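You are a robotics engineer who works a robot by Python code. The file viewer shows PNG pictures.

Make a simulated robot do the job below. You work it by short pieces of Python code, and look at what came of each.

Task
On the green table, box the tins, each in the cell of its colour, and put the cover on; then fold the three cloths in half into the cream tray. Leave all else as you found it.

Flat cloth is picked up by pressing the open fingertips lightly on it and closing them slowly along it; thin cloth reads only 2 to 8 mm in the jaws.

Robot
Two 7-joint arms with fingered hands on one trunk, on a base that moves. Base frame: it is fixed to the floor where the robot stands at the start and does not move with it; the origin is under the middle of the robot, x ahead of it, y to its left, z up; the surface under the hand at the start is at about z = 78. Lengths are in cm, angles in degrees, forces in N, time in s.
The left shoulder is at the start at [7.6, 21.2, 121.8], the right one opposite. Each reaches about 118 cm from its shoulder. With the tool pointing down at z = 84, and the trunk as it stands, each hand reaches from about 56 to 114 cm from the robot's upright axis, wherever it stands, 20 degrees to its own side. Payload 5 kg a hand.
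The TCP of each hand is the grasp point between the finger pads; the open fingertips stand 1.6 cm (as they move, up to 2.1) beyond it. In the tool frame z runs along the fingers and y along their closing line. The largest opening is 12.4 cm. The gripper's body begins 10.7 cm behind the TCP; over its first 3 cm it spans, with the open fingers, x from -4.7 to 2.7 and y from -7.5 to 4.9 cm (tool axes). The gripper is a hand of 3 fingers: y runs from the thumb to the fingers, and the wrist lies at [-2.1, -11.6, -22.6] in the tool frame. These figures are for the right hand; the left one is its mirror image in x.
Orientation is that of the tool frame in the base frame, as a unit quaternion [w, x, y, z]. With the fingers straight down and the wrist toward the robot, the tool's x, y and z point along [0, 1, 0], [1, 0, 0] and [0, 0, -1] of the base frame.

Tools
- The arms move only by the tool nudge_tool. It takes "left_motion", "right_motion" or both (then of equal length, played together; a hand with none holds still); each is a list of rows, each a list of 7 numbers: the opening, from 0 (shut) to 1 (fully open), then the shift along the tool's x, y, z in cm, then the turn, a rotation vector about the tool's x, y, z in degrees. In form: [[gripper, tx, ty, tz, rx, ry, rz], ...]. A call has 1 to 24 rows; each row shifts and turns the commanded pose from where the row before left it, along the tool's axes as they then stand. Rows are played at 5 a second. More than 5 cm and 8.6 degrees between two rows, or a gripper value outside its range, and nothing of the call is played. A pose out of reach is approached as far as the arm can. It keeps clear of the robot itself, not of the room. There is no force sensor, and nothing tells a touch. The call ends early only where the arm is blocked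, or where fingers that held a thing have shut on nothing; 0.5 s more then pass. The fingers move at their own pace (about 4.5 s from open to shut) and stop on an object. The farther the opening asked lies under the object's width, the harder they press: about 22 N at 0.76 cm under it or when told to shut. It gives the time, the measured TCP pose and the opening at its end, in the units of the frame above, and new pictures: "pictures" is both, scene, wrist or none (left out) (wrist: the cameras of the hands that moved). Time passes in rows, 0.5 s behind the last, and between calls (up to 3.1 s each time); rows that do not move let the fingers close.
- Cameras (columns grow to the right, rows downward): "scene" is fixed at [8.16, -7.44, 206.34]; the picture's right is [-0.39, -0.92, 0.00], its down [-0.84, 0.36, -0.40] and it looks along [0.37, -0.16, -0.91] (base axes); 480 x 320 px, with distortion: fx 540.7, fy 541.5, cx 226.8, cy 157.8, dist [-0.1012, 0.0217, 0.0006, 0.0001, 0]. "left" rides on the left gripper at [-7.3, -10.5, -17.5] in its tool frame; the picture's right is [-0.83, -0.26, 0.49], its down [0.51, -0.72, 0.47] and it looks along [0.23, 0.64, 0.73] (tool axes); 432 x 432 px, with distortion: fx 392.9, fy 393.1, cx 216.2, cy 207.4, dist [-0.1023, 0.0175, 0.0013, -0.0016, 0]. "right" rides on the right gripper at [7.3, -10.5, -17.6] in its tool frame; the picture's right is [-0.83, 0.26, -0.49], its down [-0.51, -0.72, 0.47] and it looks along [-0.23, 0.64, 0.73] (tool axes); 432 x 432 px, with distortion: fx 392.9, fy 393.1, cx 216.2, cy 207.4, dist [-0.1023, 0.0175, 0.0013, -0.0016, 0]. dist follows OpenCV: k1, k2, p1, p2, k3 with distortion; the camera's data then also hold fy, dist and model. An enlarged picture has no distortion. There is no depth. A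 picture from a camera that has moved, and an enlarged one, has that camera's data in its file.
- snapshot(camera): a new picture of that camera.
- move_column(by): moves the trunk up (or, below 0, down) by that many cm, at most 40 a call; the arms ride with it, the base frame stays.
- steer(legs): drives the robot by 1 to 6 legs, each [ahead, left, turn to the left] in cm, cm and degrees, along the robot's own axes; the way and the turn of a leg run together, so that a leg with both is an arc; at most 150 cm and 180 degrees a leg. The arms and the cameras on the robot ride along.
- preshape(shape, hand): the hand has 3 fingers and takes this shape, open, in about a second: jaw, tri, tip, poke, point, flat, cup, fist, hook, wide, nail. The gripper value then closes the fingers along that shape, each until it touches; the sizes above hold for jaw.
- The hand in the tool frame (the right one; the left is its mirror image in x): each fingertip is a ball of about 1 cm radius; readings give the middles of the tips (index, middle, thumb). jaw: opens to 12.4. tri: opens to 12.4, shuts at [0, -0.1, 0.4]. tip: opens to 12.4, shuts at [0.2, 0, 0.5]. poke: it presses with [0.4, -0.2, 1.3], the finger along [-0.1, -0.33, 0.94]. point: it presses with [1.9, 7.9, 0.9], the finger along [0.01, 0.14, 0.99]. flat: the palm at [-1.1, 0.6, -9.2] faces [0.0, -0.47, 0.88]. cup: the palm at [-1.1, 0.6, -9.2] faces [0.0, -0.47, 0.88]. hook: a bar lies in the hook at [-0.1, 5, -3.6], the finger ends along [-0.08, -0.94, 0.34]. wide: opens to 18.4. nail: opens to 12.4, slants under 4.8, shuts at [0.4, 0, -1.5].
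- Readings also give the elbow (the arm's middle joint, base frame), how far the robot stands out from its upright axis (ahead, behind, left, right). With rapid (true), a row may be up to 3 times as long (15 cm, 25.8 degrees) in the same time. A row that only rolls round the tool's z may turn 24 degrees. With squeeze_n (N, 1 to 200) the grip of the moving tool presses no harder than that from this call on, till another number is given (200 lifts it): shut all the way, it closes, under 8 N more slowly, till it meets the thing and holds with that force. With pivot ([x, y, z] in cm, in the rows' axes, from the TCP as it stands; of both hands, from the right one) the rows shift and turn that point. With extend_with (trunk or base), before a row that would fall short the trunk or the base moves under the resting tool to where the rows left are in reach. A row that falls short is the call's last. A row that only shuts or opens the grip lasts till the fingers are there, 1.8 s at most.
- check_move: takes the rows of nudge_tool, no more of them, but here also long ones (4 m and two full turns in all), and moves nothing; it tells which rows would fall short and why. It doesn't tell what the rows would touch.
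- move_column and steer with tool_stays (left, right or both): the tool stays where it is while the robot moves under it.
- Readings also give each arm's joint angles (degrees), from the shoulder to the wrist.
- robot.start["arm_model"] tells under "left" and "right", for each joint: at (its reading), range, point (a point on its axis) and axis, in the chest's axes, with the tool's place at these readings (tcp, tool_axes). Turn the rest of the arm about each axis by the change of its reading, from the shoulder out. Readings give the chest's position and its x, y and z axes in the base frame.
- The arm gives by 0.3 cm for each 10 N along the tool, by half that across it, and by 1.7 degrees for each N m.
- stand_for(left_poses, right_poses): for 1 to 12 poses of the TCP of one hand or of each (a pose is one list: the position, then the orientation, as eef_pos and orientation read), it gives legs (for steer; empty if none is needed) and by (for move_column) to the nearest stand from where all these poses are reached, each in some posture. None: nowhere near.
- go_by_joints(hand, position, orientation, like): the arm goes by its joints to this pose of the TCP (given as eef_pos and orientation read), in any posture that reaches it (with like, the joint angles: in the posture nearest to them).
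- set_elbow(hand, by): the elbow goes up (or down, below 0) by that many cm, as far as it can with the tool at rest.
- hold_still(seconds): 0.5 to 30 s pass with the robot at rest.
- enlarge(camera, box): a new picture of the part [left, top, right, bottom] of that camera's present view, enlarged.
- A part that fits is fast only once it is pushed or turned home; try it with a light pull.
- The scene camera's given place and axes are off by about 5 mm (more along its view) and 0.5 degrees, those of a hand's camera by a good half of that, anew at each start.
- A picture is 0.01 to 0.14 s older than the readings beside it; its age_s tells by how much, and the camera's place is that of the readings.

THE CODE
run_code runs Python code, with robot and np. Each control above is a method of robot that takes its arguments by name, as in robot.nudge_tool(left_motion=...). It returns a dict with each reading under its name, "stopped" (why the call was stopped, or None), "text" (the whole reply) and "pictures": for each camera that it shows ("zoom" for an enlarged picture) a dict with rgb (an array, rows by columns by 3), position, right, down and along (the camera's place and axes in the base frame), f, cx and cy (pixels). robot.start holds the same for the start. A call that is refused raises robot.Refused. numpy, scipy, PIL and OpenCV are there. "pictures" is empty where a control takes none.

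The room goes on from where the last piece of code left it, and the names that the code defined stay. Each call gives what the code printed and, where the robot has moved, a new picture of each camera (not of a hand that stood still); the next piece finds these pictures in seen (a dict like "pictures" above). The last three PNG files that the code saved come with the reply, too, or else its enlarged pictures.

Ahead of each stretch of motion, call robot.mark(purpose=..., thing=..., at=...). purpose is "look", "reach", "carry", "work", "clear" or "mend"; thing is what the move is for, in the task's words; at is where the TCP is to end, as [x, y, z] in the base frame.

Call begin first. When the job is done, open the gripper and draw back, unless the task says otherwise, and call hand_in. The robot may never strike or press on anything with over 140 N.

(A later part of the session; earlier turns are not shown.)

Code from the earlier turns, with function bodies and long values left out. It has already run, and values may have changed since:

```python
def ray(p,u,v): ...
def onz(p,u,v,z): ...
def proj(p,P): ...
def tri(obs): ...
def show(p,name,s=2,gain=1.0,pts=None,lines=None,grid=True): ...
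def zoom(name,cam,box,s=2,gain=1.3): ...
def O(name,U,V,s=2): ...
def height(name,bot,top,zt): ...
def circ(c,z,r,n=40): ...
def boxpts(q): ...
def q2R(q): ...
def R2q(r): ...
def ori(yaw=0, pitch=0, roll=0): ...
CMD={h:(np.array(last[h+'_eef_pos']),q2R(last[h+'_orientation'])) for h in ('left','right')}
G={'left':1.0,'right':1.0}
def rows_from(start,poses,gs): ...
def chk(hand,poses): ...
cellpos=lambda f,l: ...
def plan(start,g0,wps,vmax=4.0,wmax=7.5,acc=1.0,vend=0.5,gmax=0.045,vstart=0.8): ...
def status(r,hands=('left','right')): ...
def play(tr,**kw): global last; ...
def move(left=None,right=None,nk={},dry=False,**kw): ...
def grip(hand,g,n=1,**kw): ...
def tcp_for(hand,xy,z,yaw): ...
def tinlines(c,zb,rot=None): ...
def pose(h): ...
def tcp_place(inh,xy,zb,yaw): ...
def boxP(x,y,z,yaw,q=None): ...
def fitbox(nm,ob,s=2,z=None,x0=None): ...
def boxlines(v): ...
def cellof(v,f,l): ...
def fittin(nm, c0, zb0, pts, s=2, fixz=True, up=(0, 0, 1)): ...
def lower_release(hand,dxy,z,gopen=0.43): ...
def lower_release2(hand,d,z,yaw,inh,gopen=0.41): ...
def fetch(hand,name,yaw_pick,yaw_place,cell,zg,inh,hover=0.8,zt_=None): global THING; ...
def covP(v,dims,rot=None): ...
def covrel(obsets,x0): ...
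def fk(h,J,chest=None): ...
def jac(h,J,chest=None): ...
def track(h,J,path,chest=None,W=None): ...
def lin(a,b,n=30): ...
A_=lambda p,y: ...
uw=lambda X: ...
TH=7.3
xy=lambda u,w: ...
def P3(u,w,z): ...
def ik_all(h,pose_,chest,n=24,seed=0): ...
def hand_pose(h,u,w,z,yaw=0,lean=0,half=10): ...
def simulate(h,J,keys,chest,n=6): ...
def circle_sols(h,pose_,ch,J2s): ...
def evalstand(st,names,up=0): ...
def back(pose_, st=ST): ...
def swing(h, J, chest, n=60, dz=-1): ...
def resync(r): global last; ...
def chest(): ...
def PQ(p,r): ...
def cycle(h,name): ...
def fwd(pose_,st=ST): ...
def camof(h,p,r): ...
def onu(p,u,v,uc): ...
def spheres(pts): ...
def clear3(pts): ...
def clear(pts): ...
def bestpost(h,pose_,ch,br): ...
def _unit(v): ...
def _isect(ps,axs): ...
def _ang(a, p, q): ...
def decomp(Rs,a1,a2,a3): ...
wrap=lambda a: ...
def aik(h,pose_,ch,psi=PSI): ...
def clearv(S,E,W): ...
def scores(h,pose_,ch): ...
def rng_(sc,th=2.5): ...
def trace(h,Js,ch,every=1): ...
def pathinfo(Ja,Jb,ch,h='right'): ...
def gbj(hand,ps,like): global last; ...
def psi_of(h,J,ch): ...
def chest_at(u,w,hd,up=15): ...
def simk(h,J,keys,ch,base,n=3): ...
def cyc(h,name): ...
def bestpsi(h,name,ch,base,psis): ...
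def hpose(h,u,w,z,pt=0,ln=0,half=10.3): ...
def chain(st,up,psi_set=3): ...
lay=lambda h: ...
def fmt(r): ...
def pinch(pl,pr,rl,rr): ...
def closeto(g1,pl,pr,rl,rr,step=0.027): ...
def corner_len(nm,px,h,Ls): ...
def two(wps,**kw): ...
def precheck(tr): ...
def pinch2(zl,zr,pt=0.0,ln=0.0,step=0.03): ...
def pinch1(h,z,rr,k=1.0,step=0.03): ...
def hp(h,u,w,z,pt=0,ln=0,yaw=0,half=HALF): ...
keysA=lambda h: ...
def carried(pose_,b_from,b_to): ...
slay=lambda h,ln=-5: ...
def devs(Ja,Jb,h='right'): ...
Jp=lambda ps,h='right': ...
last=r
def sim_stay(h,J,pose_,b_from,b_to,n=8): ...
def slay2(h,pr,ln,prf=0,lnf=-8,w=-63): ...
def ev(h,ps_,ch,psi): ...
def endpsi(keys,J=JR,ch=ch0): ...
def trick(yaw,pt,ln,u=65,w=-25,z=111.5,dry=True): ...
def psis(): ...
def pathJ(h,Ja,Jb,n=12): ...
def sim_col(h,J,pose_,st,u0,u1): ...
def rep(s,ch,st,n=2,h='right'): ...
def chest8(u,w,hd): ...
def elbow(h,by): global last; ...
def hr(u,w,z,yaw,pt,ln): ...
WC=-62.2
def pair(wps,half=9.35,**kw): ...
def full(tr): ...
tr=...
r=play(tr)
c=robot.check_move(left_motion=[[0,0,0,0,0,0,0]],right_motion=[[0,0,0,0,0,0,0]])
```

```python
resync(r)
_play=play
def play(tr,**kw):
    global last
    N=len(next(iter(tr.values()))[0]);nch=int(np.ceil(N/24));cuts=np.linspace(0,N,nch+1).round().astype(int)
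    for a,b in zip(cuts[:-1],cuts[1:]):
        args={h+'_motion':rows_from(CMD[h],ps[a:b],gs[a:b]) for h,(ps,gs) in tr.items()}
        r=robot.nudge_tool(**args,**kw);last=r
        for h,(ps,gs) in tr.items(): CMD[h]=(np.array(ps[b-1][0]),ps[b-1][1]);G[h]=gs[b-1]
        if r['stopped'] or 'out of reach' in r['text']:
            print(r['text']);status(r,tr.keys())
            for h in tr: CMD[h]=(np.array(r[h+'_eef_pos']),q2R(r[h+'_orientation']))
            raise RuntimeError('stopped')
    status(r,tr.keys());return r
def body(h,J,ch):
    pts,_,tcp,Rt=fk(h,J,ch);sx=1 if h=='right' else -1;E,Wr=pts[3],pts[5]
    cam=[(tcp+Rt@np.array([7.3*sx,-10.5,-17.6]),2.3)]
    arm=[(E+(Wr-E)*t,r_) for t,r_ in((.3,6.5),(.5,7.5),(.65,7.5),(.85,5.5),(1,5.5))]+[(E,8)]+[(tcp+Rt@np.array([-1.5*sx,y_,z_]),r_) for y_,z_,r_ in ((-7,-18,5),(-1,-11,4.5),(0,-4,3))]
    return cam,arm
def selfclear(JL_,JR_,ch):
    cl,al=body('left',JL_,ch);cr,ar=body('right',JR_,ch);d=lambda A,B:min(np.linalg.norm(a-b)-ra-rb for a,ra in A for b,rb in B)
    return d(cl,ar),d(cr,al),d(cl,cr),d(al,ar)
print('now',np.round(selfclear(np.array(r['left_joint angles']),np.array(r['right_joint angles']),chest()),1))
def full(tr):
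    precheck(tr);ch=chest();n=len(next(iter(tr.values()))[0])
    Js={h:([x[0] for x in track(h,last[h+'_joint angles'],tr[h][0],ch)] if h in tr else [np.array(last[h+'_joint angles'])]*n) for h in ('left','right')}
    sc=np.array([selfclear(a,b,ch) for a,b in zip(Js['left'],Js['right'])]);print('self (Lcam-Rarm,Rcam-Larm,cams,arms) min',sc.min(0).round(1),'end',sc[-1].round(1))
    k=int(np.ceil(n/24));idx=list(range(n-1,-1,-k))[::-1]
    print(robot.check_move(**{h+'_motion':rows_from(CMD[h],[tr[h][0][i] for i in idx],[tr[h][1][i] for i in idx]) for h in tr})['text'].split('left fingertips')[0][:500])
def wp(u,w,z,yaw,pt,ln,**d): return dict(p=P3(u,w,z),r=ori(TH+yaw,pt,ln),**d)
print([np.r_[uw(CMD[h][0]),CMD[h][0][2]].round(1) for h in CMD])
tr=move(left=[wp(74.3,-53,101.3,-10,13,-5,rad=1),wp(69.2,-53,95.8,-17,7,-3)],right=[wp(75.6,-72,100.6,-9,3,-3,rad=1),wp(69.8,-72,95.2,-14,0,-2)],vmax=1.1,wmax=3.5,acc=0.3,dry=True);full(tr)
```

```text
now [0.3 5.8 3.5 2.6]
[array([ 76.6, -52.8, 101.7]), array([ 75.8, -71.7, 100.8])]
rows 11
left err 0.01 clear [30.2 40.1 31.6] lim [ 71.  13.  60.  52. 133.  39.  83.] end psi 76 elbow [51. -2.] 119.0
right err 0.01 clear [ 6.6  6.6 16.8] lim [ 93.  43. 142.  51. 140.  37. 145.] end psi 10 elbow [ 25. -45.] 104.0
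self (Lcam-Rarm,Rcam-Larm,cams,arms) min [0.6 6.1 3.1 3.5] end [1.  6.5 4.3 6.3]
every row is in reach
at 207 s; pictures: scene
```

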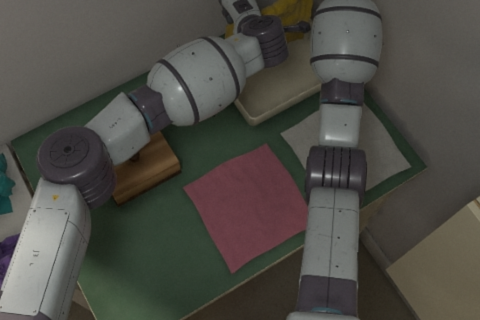

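```python
ch=chest();JL=np.array(last['left_joint angles']);JR=np.array(last['right_joint angles'])
Rk=[(75.6,-72,100.6,-9,3,-3),(69.8,-72,95.2,-14,0,-2),(63,-72,88.4,-20,-5,0),(70,-72,86,-10,0,-3),(73,-72,81.3,-4,5,-4)]
def P6(k): return (P3(*k[:3]),ori(TH+k[3],k[4],k[5]))
oR=track('right',JR,[P6(k) for k in Rk],ch);print('cab',[round(clear3(o[1])[1],1) for o in oR],'wall',[round(clear3(o[1])[0],1) for o in oR])
for i,k in enumerate(Rk):
    out=[]
    for yaw,pt,ln in [(-10,10,-5),(-10,0,-5),(-20,5,-5),(-20,0,-10),(-10,5,-15),(-4,0,-8),(-4,5,-8)]:
        o=track('left',JL,[P6((k[0],-53,k[2]+.6,yaw,pt,ln))]*2,ch)[-1]
        sc=selfclear(o[0],oR[i][0],ch);out.append('%s:%.1f/%.1f j2 %.0f j4 %.0f'%((yaw,pt,ln),sc[0],sc[2],o[0][1],o[0][3]))
    print(k,'\n   ',' | '.join(out))
```

```text
cab [np.float64(10.1), np.float64(6.5), np.float64(3.4), np.float64(6.2), np.float64(7.5)] wall [np.float64(6.6), np.float64(7.0), np.float64(6.8), np.float64(6.6), np.float64(5.9)]
(75.6, -72, 100.6, -9, 3, -3) 
    (-10, 10, -5):2.1/2.6 j2 -10 j4 52 | (-10, 0, -5):4.5/1.3 j2 -13 j4 43 | (-20, 5, -5):4.0/4.0 j2 -8 j4 51 | (-20, 0, -10):6.3/4.7 j2 -7 j4 49 | (-10, 5, -15):5.3/4.7 j2 -5 j4 56 | (-4, 0, -8):4.6/1.1 j2 -12 j4 44 | (-4, 5, -8):3.5/1.3 j2 -11 j4 48
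(69.8, -72, 95.2, -14, 0, -2) 
    (-10, 10, -5):0.8/3.5 j2 -9 j4 60 | (-10, 0, -5):3.2/1.4 j2 -11 j4 53 | (-20, 5, -5):2.7/4.4 j2 -7 j4 60 | (-20, 0, -10):5.0/4.6 j2 -6 j4 59 | (-10, 5, -15):4.0/4.8 j2 -4 j4 64 | (-4, 0, -8):3.6/1.0 j2 -11 j4 54 | (-4, 5, -8):2.2/1.8 j2 -10 j4 57
(63, -72, 88.4, -20, -5, 0) 
    (-10, 10, -5):-0.6/5.7 j2 -9 j4 65 | (-10, 0, -5):1.4/3.0 j2 -10 j4 60 | (-20, 5, -5):1.3/6.2 j2 -7 j4 66 | (-20, 0, -10):3.4/5.7 j2 -5 j4 65 | (-10, 5, -15):2.5/6.3 j2 -5 j4 69 | (-4, 0, -8):1.8/2.5 j2 -10 j4 60 | (-4, 5, -8):0.5/3.7 j2 -10 j4 62
(70, -72, 86, -10, 0, -3) 
    (-10, 10, -5):1.7/3.3 j2 -11 j4 53 | (-10, 0, -5):3.7/1.4 j2 -13 j4 46 | (-20, 5, -5):3.3/4.4 j2 -8 j4 53 | (-20, 0, -10):5.3/4.7 j2 -7 j4 52 | (-10, 5, -15):4.5/4.9 j2 -6 j4 57 | (-4, 0, -8):4.1/1.1 j2 -13 j4 47 | (-4, 5, -8):2.8/1.7 j2 -12 j4 50
(73, -72, 81.3, -4, 5, -4) 
    (-10, 10, -5):3.8/2.4 j2 -14 j4 41 | (-10, 0, -5):5.5/1.8 j2 -17 j4 32 | (-20, 5, -5):5.2/4.2 j2 -12 j4 42 | (-20, 0, -10):7.1/5.3 j2 -11 j4 40 | (-10, 5, -15):6.3/5.1 j2 -9 j4 47 | (-4, 0, -8):5.5/1.8 j2 -17 j4 33 | (-4, 5, -8):4.8/1.6 j2 -15 j4 38
at 207 s; pictures: none, as the robot has not moved
```

```python
tr=move(left=[wp(75.0,-53,101.3,-11,12,-7,rad=1),wp(69.6,-53,95.8,-17,3,-10)],right=[wp(75.6,-72,100.6,-9,3,-3,rad=1),wp(69.8,-72,95.2,-13,0,-2)],vmax=1.1,wmax=3.5,acc=0.3,dry=True);full(tr)
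robot.mark(purpose='work',thing='yellow cloth',at=[float(x) for x in tr['right'][0][-1][0]])
r=play(tr)
def rs(): print(psis(),'clear',np.round(clear3(fk('right',np.array(last['right_joint angles']),chest())[0]),1),'self',np.round(selfclear(np.array(last['left_joint angles']),np.array(last['right_joint angles']),chest()),1))
rs()
zoom('Sy11','scene',[200,0,380,120],2)
zoom('Ly11','left',[0,0,432,432],2,1.7);zoom('Ry11','right',[0,0,432,432],2,1.7)
```

```text
rows 12
left err 0.02 clear [30.3 41.5 30.7] lim [ 71.  13.  60.  52. 129.  39.  83.] end psi 73 elbow [52.  0.] 118.0
right err 0.01 clear [ 6.6  6.6 16.9] lim [ 93.  43. 142.  51. 140.  37. 145.] end psi 10 elbow [ 25. -45.] 104.0
self (Lcam-Rarm,Rcam-Larm,cams,arms) min [0.8 6.1 3.  3.7] end [4.  8.5 4.7 9.7]
every row is in reach

t 210.1 stopped: None
left [ 75.71 -43.63  95.8 ] err [-0.06  0.1   0.  ] [-0.06  0.27 -0.08] gap 0.38 tips [[-0.77, 1.2, 0.47], [1.46, 0.48, 0.28], [-0.04, -0.44, 0.09]] elbow [52.01, 7.02, 118.79] J [95.7, -4.9, -84.0, 61.1, 37.7, -68.0, 79.2]
right [ 78.3  -62.57  95.25] err [-0.08 -0.02  0.05] [ 0.13 -0.02  0.43] gap 0.52 tips [[0.74, 1.08, 0.43], [-1.65, 0.86, 0.36], [0.01, -0.73, 0.29]] elbow [30.09, -42.1, 103.79] J [69.0, 21.8, 5.4, 62.2, 23.7, -78.2, -22.7]
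{'left': np.float64(76.4), 'right': np.float64(10.2)} clear [ 6.7  6.5 16.8] self [ 4.3  8.8  4.8 10.1]
at 210 s; pictures: scene, right, left, Sy11.png, Ly11.png, Ry11.png
```

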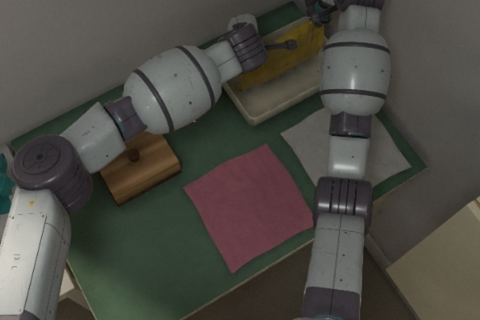

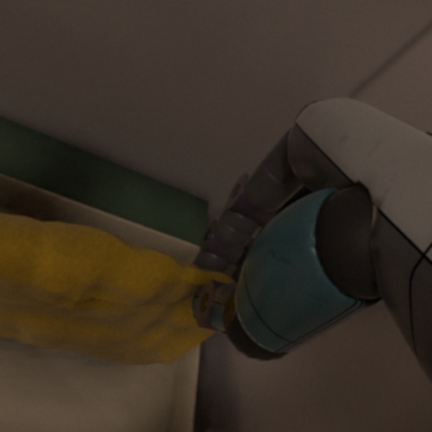

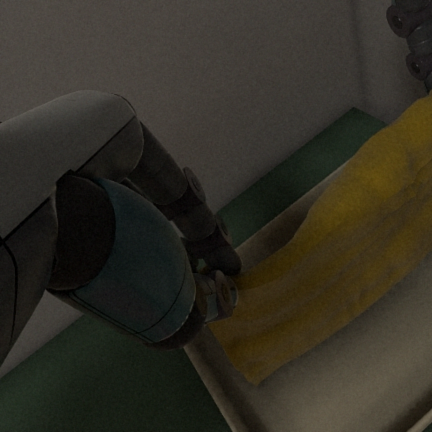

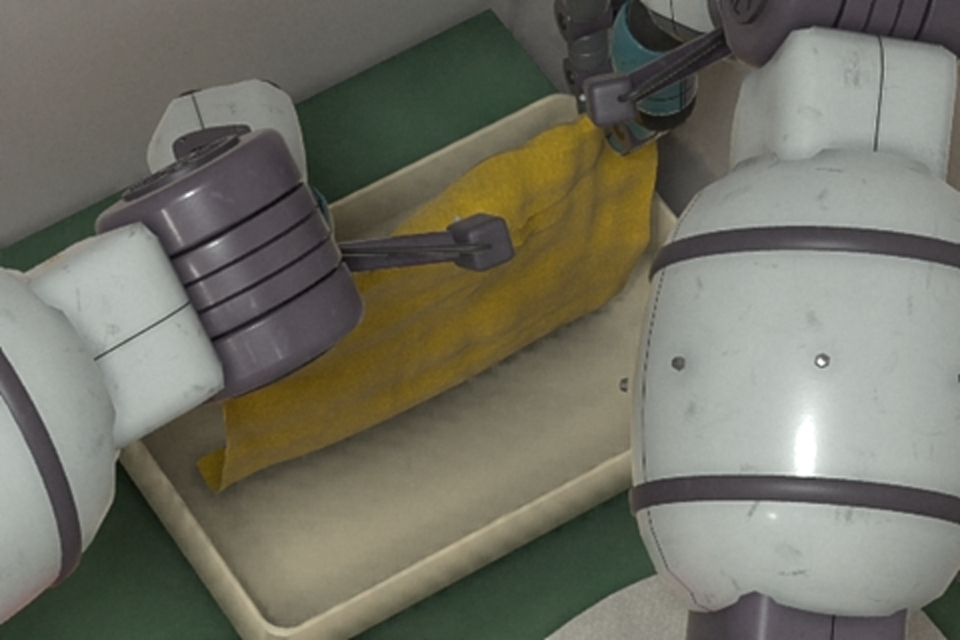

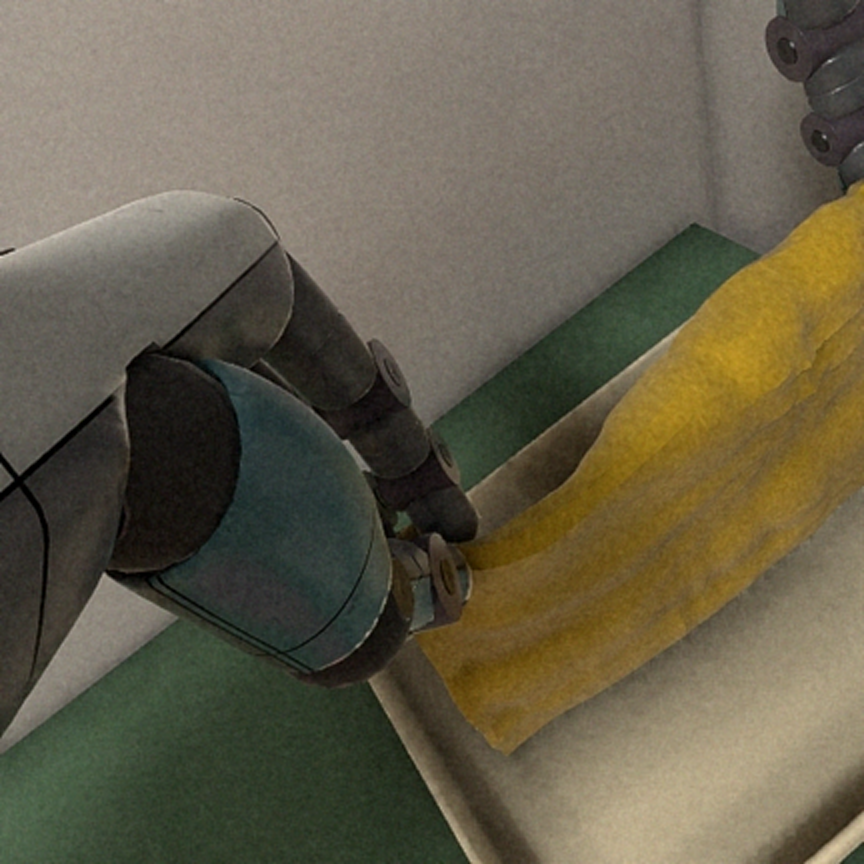

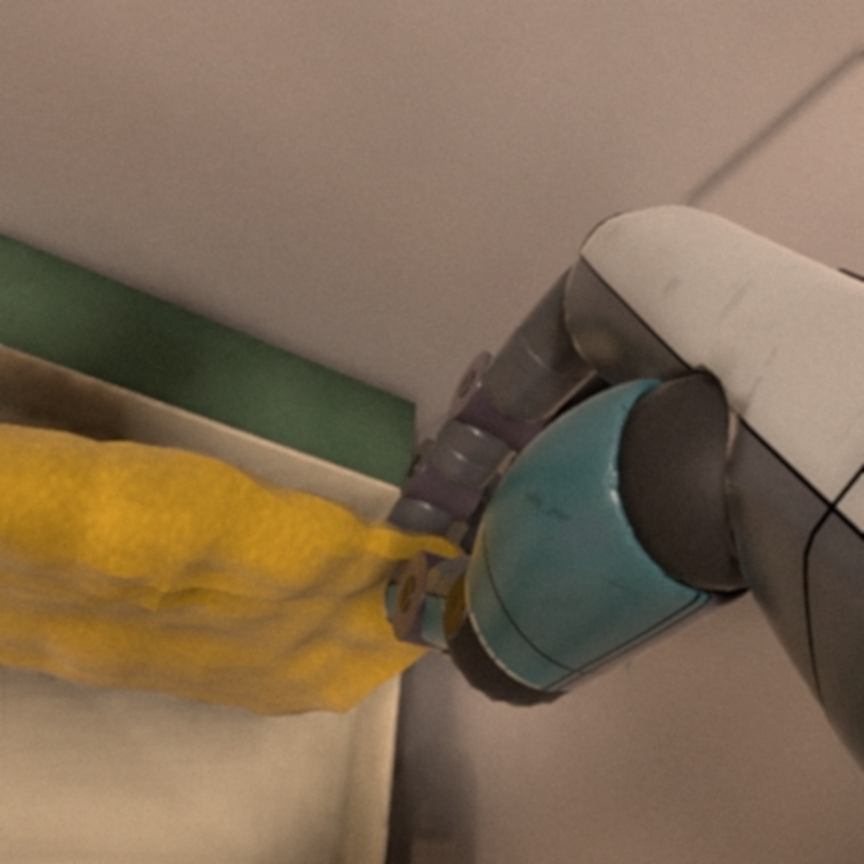

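```python
zoom('Sy11b','scene',[222,62,282,102],2,1.5)
for z in (78.8,79.8): print(z,'corner',uw(onz(*O('Sy11',196,463),z)).round(1),'bend',[uw(onz(*O('Sy11',*p),z)).round(1) for p in [(218,490),(300,455),(400,412),(500,358),(600,308)]],'L',[uw(onz(*O('Ly11',*p),z)).round(1) for p in [(505,753),(600,692),(750,580)]],'R',[uw(onz(*O('Ry11',*p),z)).round(1) for p in [(20,668),(200,705),(270,715)]])
```

```text
78.8 corner [ 73.2 -49.9] bend [array([ 71.2, -50.1]), array([ 70.9, -54.9]), array([ 70.5, -60.9]), array([ 70.7, -67.3]), array([ 70.6, -73.7])] L [array([ 70.3, -50.3]), array([ 69.7, -55.5]), array([ 69.2, -64.3])] R [array([ 68.2, -63.1]), array([ 68.2, -70.3]), array([ 68.4, -73.5])]
79.8 corner [ 72.7 -49.6] bend [array([ 70.7, -49.8]), array([ 70.4, -54.5]), array([ 70. , -60.5]), array([ 70.2, -66.8]), array([ 70.1, -73.2])] L [array([ 69.9, -50.4]), array([ 69.3, -55.4]), array([ 68.9, -64. ])] R [array([ 68. , -63.1]), array([ 68. , -70.1]), array([ 68.2, -73.2])]
at 210 s; pictures: Sy11b.png
```

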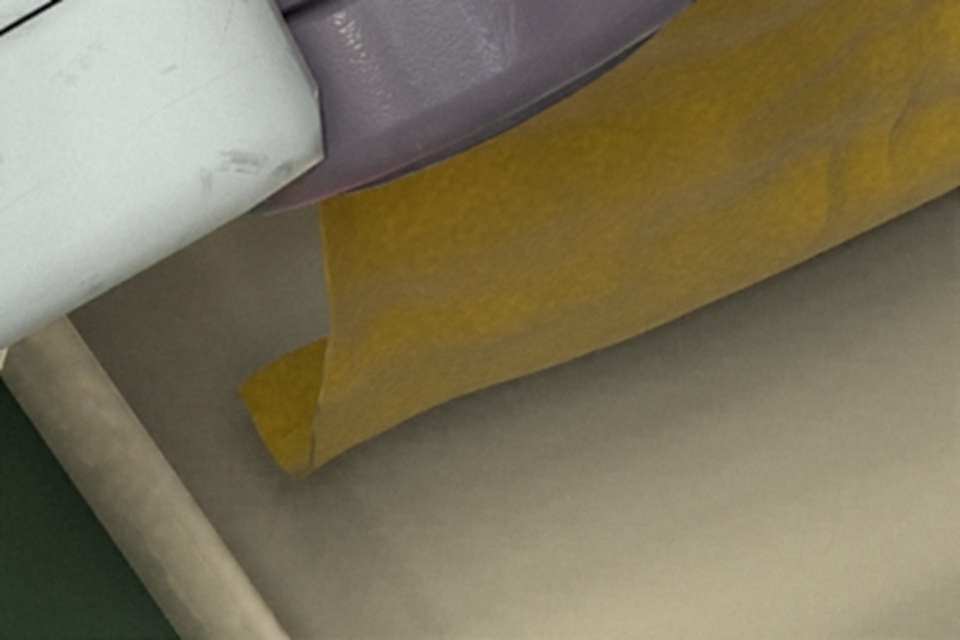

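```python
tr=move(left=[wp(73.5,-53.2,100,-14,8,-9,rad=1.5),wp(78.2,-53.3,100.6,-12,10,-9,rad=0.7),wp(76.6,-53.3,98.8,-13,8,-9,rad=1,v=0.8),wp(64.2,-53.3,86.4,-22,0,-11,v=1.1)],
 right=[wp(73.5,-72.2,99.4,-11,2,-2,rad=1.5),wp(78.0,-72.3,100,-9,4,-3,rad=0.7),wp(76.4,-72.3,98.2,-10,3,-3,rad=1,v=0.8),wp(63.8,-72.3,85.8,-20,-6,0,v=1.1)],vmax=1.5,wmax=3.5,acc=0.3,dry=True);full(tr)
for yaw,pt,ln in [(-10,0,-3),(-10,10,-3),(-12,18,-2),(-16,25,0)]:
    o=track('right',last['right_joint angles'],tr['right'][0]+lin(tr['right'][0][-1],P6((70.4,-72.3,81.2,yaw,pt,ln)),3),chest())[-1]
    ol=track('left',last['left_joint angles'],tr['left'][0]+lin(tr['left'][0][-1],P6((70.9,-53.3,81.8,yaw-4,pt,-9)),3),chest())[-1]
    print((yaw,pt,ln),np.round(clear3(o[1]),1),np.round(selfclear(ol[0],o[0],chest()),1),o[1][3][2].round())
```

```text
rows 28
left err 0.02 clear [32.9 40.  24.6] lim [ 70.  15.  60.  48. 127.  46.  92.] end psi 75 elbow [51.  1.] 114.0
right err 0.02 clear [ 6.3  4.  13. ] lim [ 90.  42. 140.  45. 140.  37. 144.] end psi 12 elbow [ 20. -45.] 99.0
self (Lcam-Rarm,Rcam-Larm,cams,arms) min [3.3 8.1 3.8 8.2] end [ 4.   9.1  6.3 10.2]
every row is in reach

(-10, 0, -3) [ 6.3  6.9 14.7] [5.1 8.1 3.2 9.1] 102.0
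(-10, 10, -3) [ 6.9  5.6 11.6] [5.4 8.4 3.5 9.1] 98.0
(-12, 18, -2) [ 7.6  5.6 10. ] [5.7 8.7 4.1 9.5] 96.0
(-16, 25, 0) [8.7 6.2 9. ] [ 6.2  9.2  5.1 10.3] 94.0
at 210 s; pictures: scene
```

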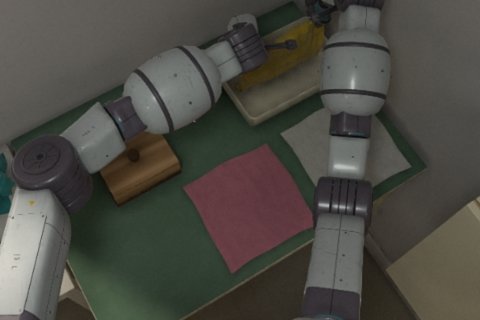

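```python
robot.mark(purpose='mend',thing='yellow cloth',at=[float(x) for x in P3(77.6,-72.3,99.6)])
move(left=[wp(73.5,-53.2,100,-14,8,-9,rad=1.5),wp(77.9,-53.3,100.2,-12,10,-9)],right=[wp(73.5,-72.2,99.4,-11,2,-2,rad=1.5),wp(77.6,-72.3,99.6,-9,4,-3)],vmax=1.5,wmax=3.5,acc=0.3)
robot.mark(purpose='work',thing='yellow cloth',at=[float(x) for x in P3(63.9,-72.3,85.9)])
r=move(left=[wp(64.3,-53.3,86.5,-22,0,-11)],right=[wp(63.9,-72.3,85.9,-20,-6,0)],vmax=1.2,wmax=3.5,acc=0.2,vstart=0.5);rs()
zoom('Sy12','scene',[200,10,380,130],2)
zoom('Ly12','left',[0,0,432,432],2,1.7);zoom('Ry12','right',[0,0,432,432],2,1.7)
```

```text
rows 9
t 212.4 stopped: None
left [ 84.07 -42.92 100.21] err [0.03 0.05 0.01] [-0.26  0.26 -0.19] gap 0.38 tips [[-0.77, 1.2, 0.47], [1.46, 0.48, 0.28], [-0.04, -0.44, 0.09]] elbow [51.71, 4.72, 121.99] J [99.6, -7.8, -84.8, 50.6, 34.7, -64.3, 79.4]
right [ 86.11 -61.83  99.55] err [-0.05  0.02 -0.05] [0.29 0.23 0.43] gap 0.52 tips [[0.74, 1.08, 0.43], [-1.65, 0.86, 0.36], [0.01, -0.73, 0.29]] elbow [35.62, -41.42, 110.9] J [80.2, 19.6, 2.6, 47.1, 24.3, -70.8, -28.4]
rows 19
t 216.8 stopped: None
left [ 70.46 -44.56  86.6 ] err [-0.09  0.14  0.1 ] [0.06 0.22 0.14] gap 0.38 tips [[-0.77, 1.2, 0.47], [1.46, 0.48, 0.28], [-0.04, -0.44, 0.09]] elbow [50.48, 7.21, 113.9] J [89.8, -5.1, -87.2, 62.1, 36.6, -62.8, 79.4]
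right [ 72.44 -63.67  85.94] err [-0.13 -0.08  0.04] [0.27 0.25 0.33] gap 0.52 tips [[0.74, 1.08, 0.43], [-1.65, 0.86, 0.36], [0.05, -0.69, 0.23]] elbow [25.99, -42.01, 99.6] J [61.4, 22.8, 6.9, 63.7, 21.8, -78.2, -16.5]
{'left': np.float64(75.5), 'right': np.float64(12.7)} clear [ 6.1  3.7 13.3] self [ 4.3  9.4  6.5 10.5]
at 217 s; pictures: scene, right, left, Sy12.png, Ly12.png, Ry12.png
```

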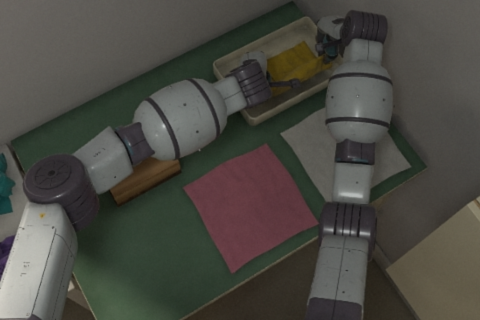

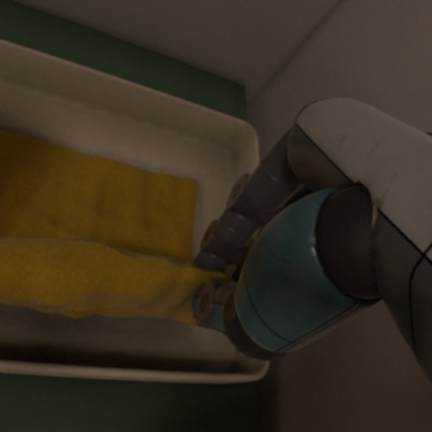

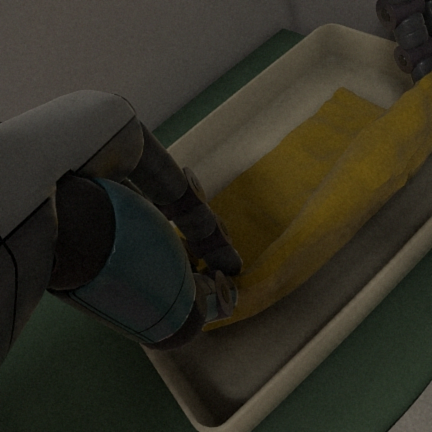

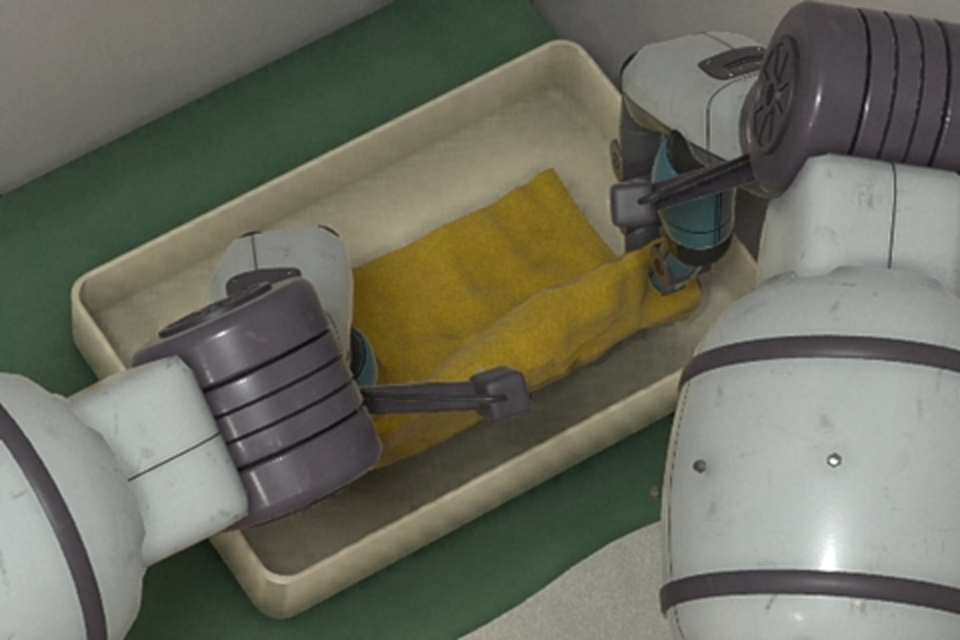

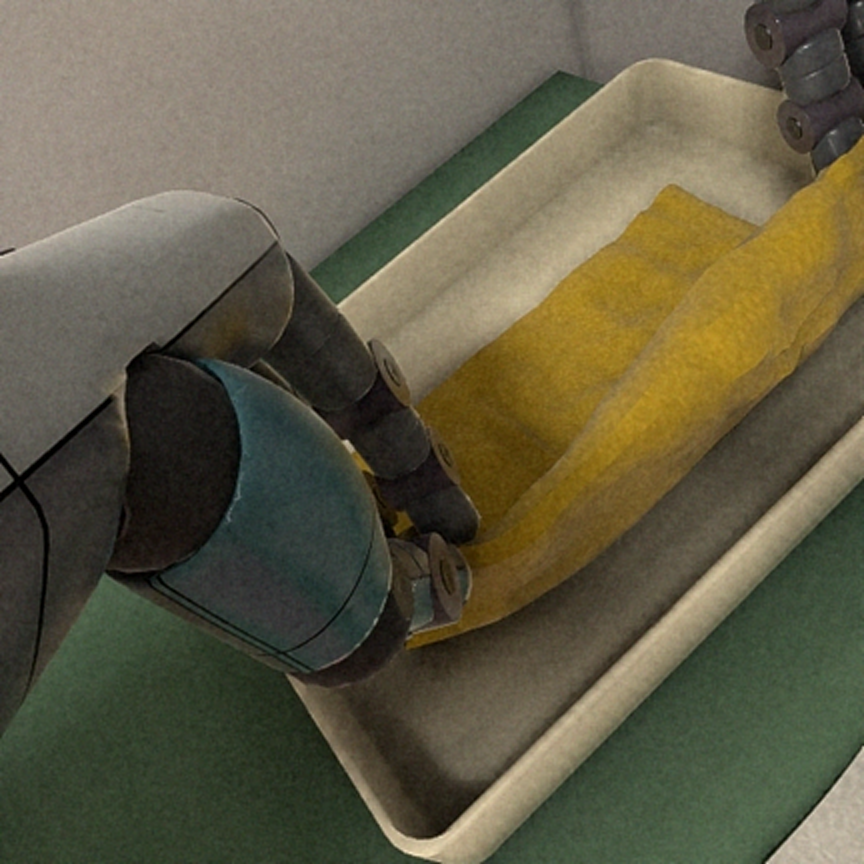

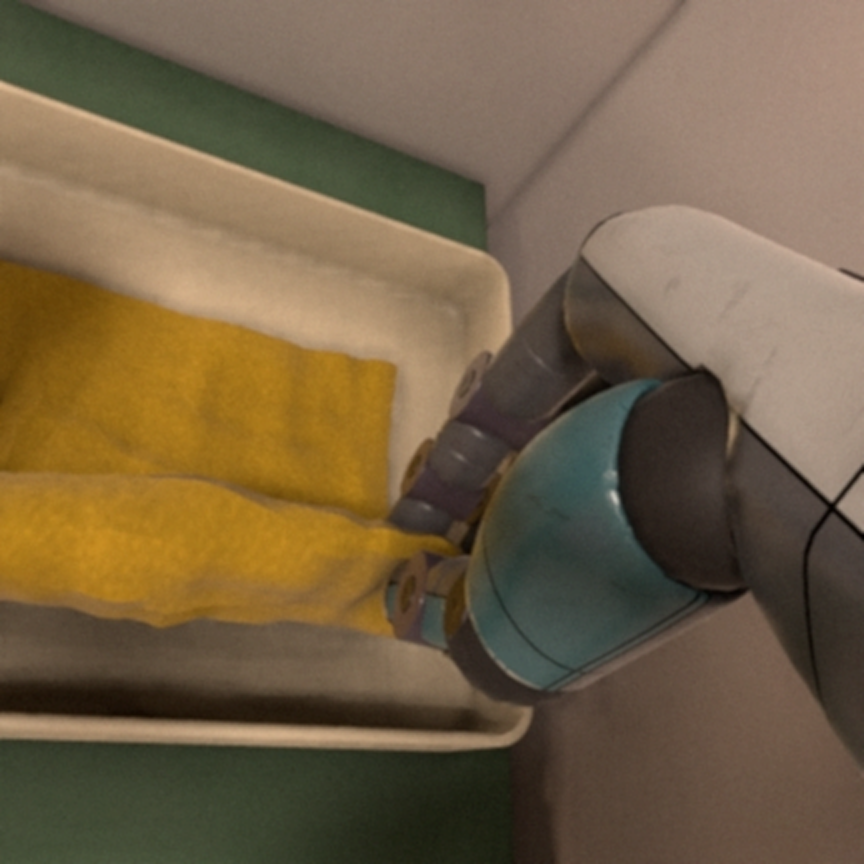

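```python
def fl(n,pts,z): return [tuple(float(v) for v in uw(onz(*O(n,*p),z)).round(1)) for p in pts]
X,e=tri([O('Ly12',672,184),O('Ry12',396,364),O('Sy12',552,168)]);print('corner',uw(X),X[2],e)
print('S',fl('Sy12',[(552,168),(450,222),(355,268),(615,258)],78.8))
print('L',fl('Ly12',[(672,184),(560,285),(470,360),(415,405),(757,228),(352,455)],79.0))
print('R',fl('Ry12',[(396,364),(220,322),(0,262),(388,518)],78.5))
print('rim R',fl('Ry12',[(0,82),(300,188),(480,252),(300,748),(0,735)],81.8),'rim L',fl('Ly12',[(337,308),(620,70),(600,748),(290,680),(370,830)],82.4))
print('fold',fl('Ly12',[(412,647),(500,620),(700,460)],80),fl('Ry12',[(385,635),(160,627),(0,600)],79.5),fl('Sy12',[(690,318),(540,388),(380,467)],79.8))
```

```text
corner [ 74.36 -73.51] 80.84530158939143 [0.5543119864372426, 0.8099581001844743, 1.054052633013377]
S [(76.6, -74.6), (76.5, -67.8), (76.5, -61.8), (70.1, -74.3)]
L [(75.7, -75.6), (75.4, -67.4), (75.6, -61.5), (75.7, -58.0), (70.2, -75.1), (75.9, -54.2)]
R [(75.0, -74.1), (74.7, -66.3), (74.7, -58.4), (67.8, -74.0)]
rim R [(79.8, -57.2), (79.8, -68.1), (79.8, -76.6), (59.1, -70.1), (59.1, -62.3)] rim L [(80.7, -58.3), (81.1, -78.2), (58.5, -53.6), (67.0, -47.3), (61.4, -46.9)]
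fold [(66.0, -51.0), (64.4, -54.0), (63.6, -63.6)] [(63.0, -73.7), (62.5, -66.0), (62.8, -61.4)] [(64.4, -75.0), (64.8, -65.8), (65.0, -56.1)]
at 217 s; pictures: none, as the robot has not moved
```

```python
tr=move(left=[wp(64.8,-53.3,85.2,-20,3,-10,rad=1),wp(68.3,-53.3,84.2,-16,11,-8,rad=2),wp(70.2,-53.3,82.0,-12,18,-6)],right=[wp(64.3,-72.3,84.6,-19,-2,0,rad=1),wp(67.6,-72.3,83.6,-14,9,-1,rad=2),wp(69.4,-72.3,81.4,-10,18,-2)],vmax=1.1,wmax=3.0,acc=0.2,vstart=0.5,dry=True);full(tr)
robot.mark(purpose='work',thing='yellow cloth',at=[float(x) for x in tr['right'][0][-1][0]])
r=play(tr);rs()
zoom('Sy13','scene',[200,10,380,130],2)
zoom('Ly13','left',[0,0,432,432],2,1.7);zoom('Ry13','right',[0,0,432,432],2,1.7)
```

```text
rows 11
left err 0.02 clear [32.3 37.3 16. ] lim [ 80.  12.  52.  50. 129.  51.  75.] end psi 81 elbow [47. -3.] 112.0
right err 0.00 clear [ 6.5  3.7 10.2] lim [110.  43. 135.  60. 126.  39. 134.] end psi 10 elbow [ 18. -42.] 95.0
self (Lcam-Rarm,Rcam-Larm,cams,arms) min [4.1 7.6 2.3 7.8] end [5.3 7.6 2.3 7.8]
every row is in reach

t 219.6 stopped: None
left [ 76.39 -43.83  82.16] err [-0.01  0.12  0.16] [-0.23  0.07 -0.06] gap 0.38 tips [[-0.77, 1.2, 0.47], [1.46, 0.48, 0.28], [-0.04, -0.44, 0.09]] elbow [47.1, 3.41, 110.72] J [85.2, -10.5, -91.8, 52.1, 11.0, -64.6, 95.2]
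right [ 77.93 -62.98  81.5 ] err [-0.09 -0.08  0.1 ] [-0.   -0.02  0.31] gap 0.49 tips [[0.74, 1.08, 0.43], [-1.65, 0.86, 0.36], [-0.09, -0.82, 0.15]] elbow [23.11, -39.08, 95.51] J [54.6, 19.6, 12.4, 61.9, 38.5, -52.2, -39.0]
{'left': np.float64(76.3), 'right': np.float64(9.3)} clear [ 6.8  4.9 10.2] self [5.5 8.  2.6 8. ]
at 220 s; pictures: scene, right, left, Sy13.png, Ly13.png, Ry13.png
```

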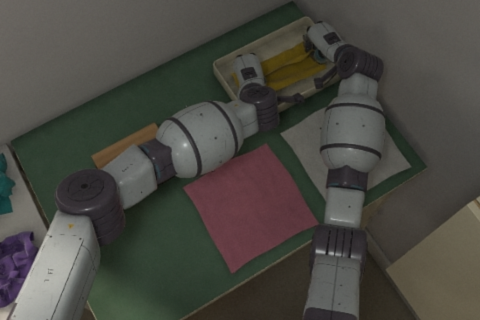

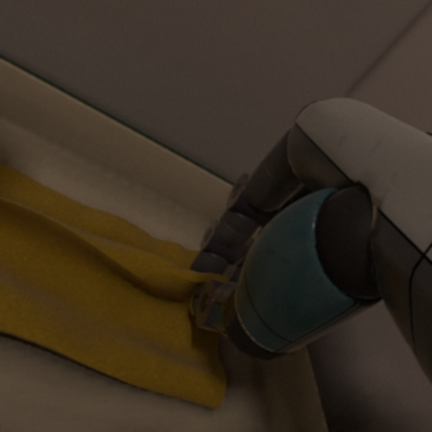

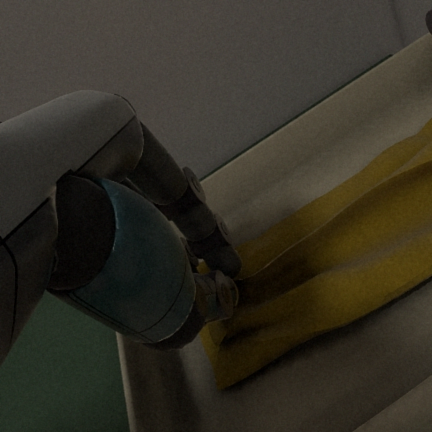

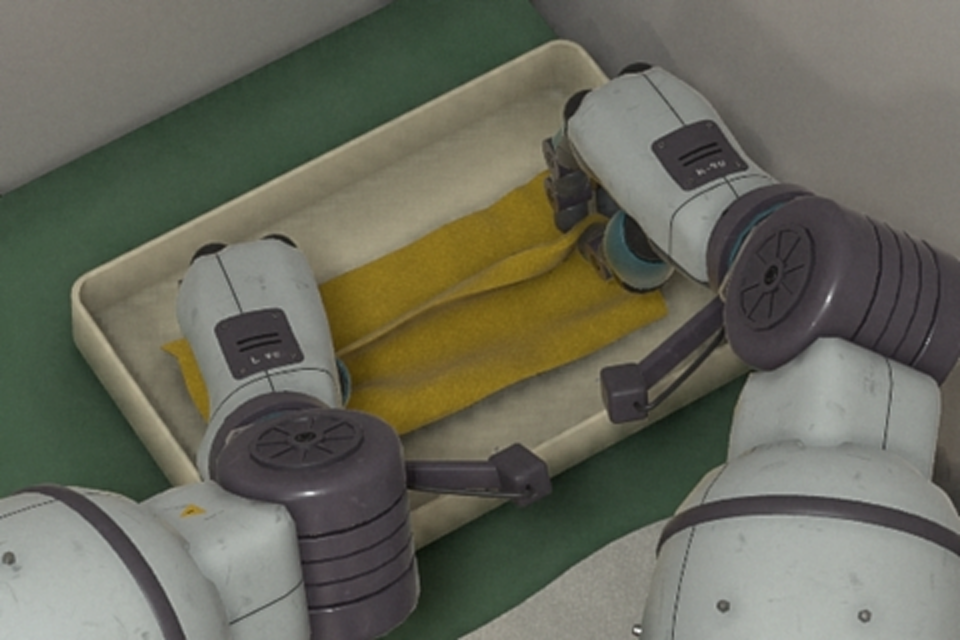

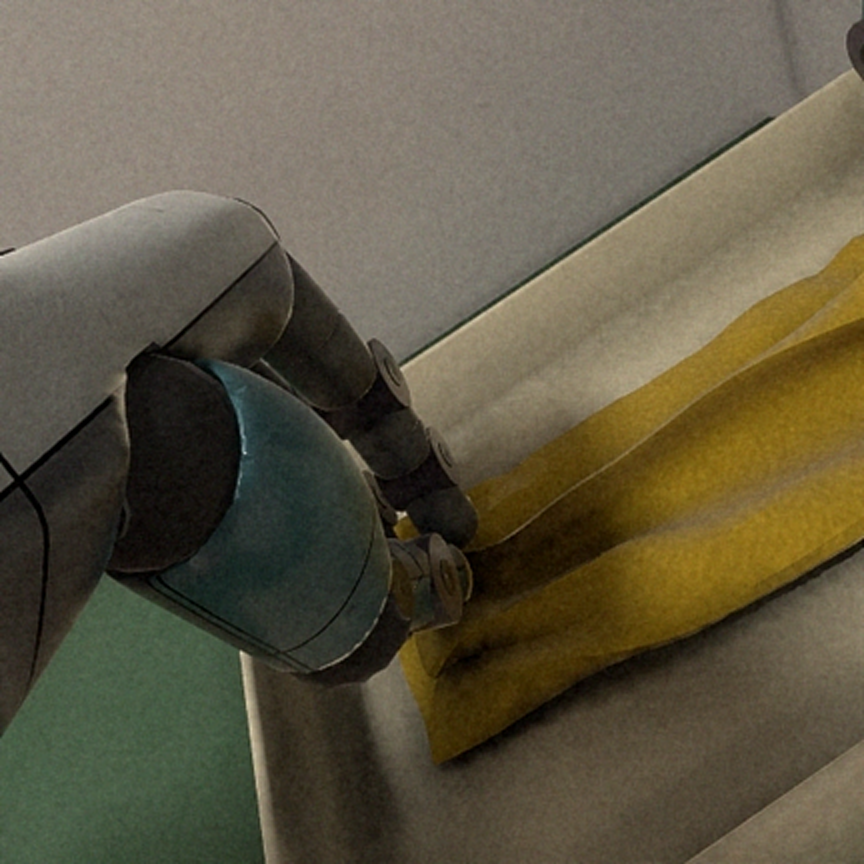

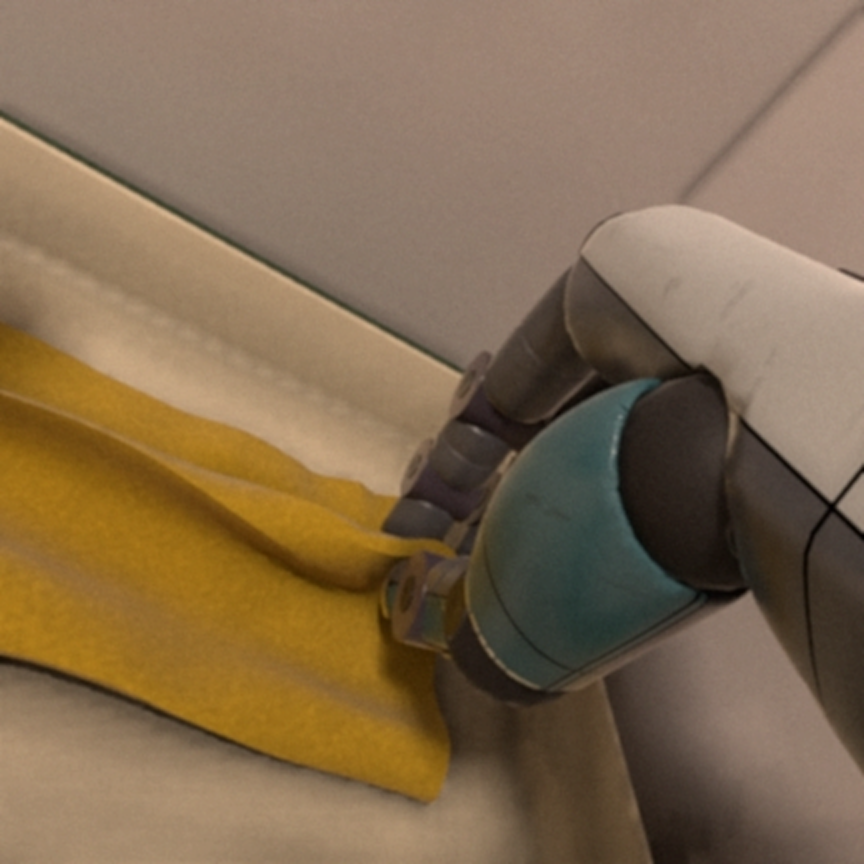

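```python
print('fold L',fl('Ly13',[(438,764),(600,672),(760,595)],79.3),'R',fl('Ry13',[(432,800),(250,748),(50,668)],78.8),'S',fl('Sy13',[(665,315),(550,368),(405,433)],79.1))
print('lower edge L',fl('Ly13',[(475,487),(640,385),(855,238)],79.0),'R',fl('Ry13',[(0,322),(200,418),(385,495)],78.5),'S',fl('Sy13',[(163,347),(325,282),(545,172)],78.8))
print('top edge R',fl('Ry13',[(150,455),(250,480),(370,520)],79.0),'L',fl('Ly13',[(770,350),(860,285)],79.5))
zoom('Sy13b','scene',[255,38,327,86],2,1.5)
zoom('Ly13b','left',[170,230,350,410],2,2.0)
```

```text
fold L [(66.6, -50.7), (66.2, -55.6), (65.4, -60.2)] R [(64.1, -73.8), (64.1, -68.6), (64.7, -63.8)] S [(65.6, -74.4), (65.9, -67.3), (66.4, -58.6)]
lower edge L [(76.2, -55.8), (75.8, -63.1), (76.0, -73.3)] R [(74.7, -59.0), (74.5, -65.3), (74.8, -72.5)] S [(77.4, -50.4), (76.6, -60.0), (76.6, -74.1)]
top edge R [(71.5, -64.2), (72.2, -67.2), (72.7, -71.6)] L [(72.8, -66.7), (73.0, -70.7)]
at 220 s; pictures: Sy13b.png, Ly13b.png
```

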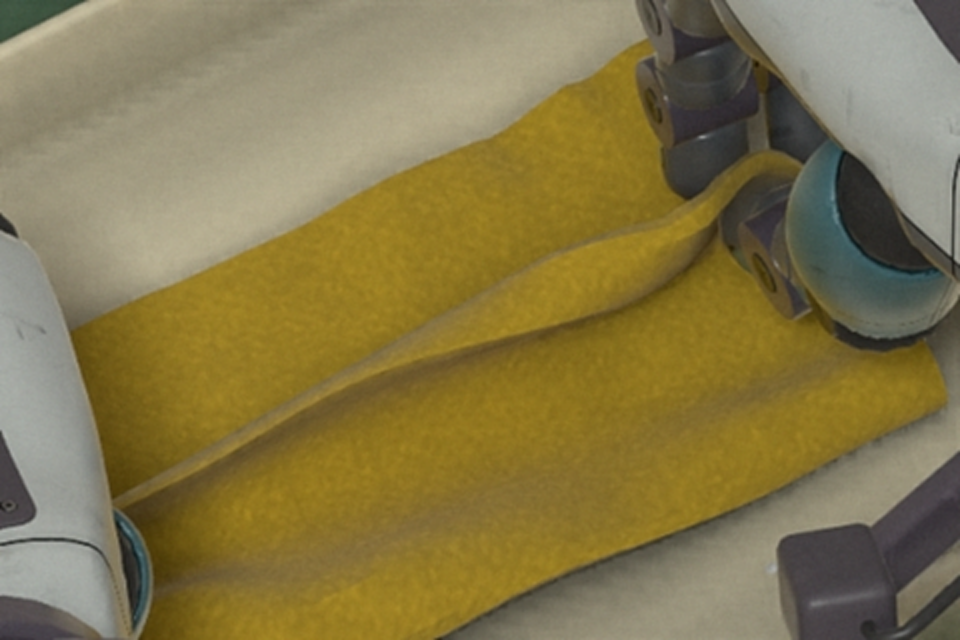

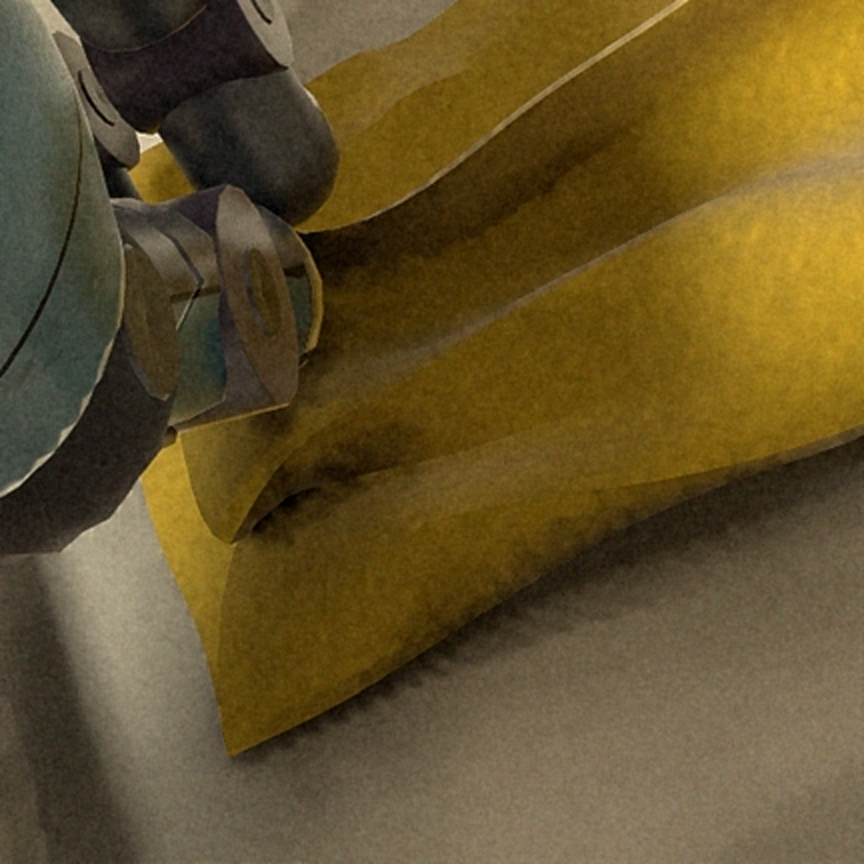

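```python
tr=move(left=[wp(68.3,-53.3,84.8,-16,10,-8,rad=2),wp(63.8,-53.3,86.7,-23,-1,-11,rad=1.5),wp(62.1,-53.3,85.2,-26,-4,-12)],right=[wp(67.6,-72.3,84.2,-16,8,-1,rad=2),wp(63.1,-72.3,86.1,-23,-6,1,rad=1.5),wp(61.4,-72.3,84.6,-26,-10,2)],vmax=1.3,wmax=3.5,acc=0.25,vstart=0.5,dry=True);full(tr)
```

```text
rows 12
left err 0.02 clear [32.5 37.5 16.8] lim [ 82.  13.  56.  51. 126.  51.  78.] end psi 70 elbow [50.  1.] 112.0
right err 0.01 clear [ 5.9  3.8 10.2] lim [110.  42. 135.  61. 128.  34. 136.] end psi 11 elbow [ 20. -44.] 99.0
self (Lcam-Rarm,Rcam-Larm,cams,arms) min [4.2 7.6 2.5 7.8] end [ 4.6  9.8  7.4 11.2]
every row is in reach
at 220 s; pictures: scene
```

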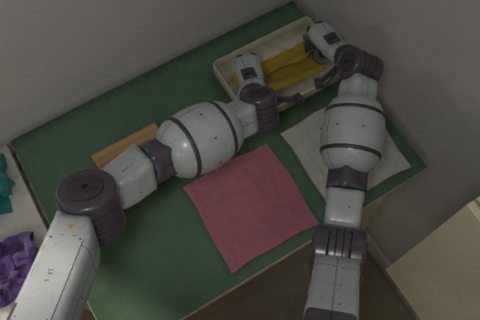

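```python
robot.mark(purpose='mend',thing='yellow cloth',at=[float(x) for x in tr['right'][0][-1][0]])
r=play(tr);rs()
zoom('Sy14','scene',[200,10,380,130],2)
zoom('Ly14','left',[0,0,432,432],2,1.7);zoom('Ry14','right',[0,0,432,432],2,1.7)
```

```text
t 222.5 stopped: None
left [ 68.33 -44.91  85.38] err [-0.04  0.07  0.18] [-0.2   0.41 -0.01] gap 0.35 tips [[-0.77, 1.2, 0.47], [1.46, 0.48, 0.28], [-0.04, -0.44, 0.09]] elbow [50.31, 7.39, 113.28] J [88.8, -4.9, -86.5, 61.9, 41.6, -60.9, 74.1]
right [ 70.01 -63.96  84.64] err [-0.08 -0.05  0.04] [-0.1   0.37  0.34] gap 0.52 tips [[0.74, 1.08, 0.43], [-1.65, 0.86, 0.36], [-0.02, -0.73, 0.08]] elbow [25.3, -41.7, 98.88] J [60.1, 22.5, 8.6, 64.4, 18.8, -81.7, -10.9]
{'left': np.float64(74.4), 'right': np.float64(11.7)} clear [ 5.8  3.6 12.8] self [ 4.8 10.   7.6 11.4]
at 223 s; pictures: scene, right, left, Sy14.png, Ly14.png, Ry14.png
```

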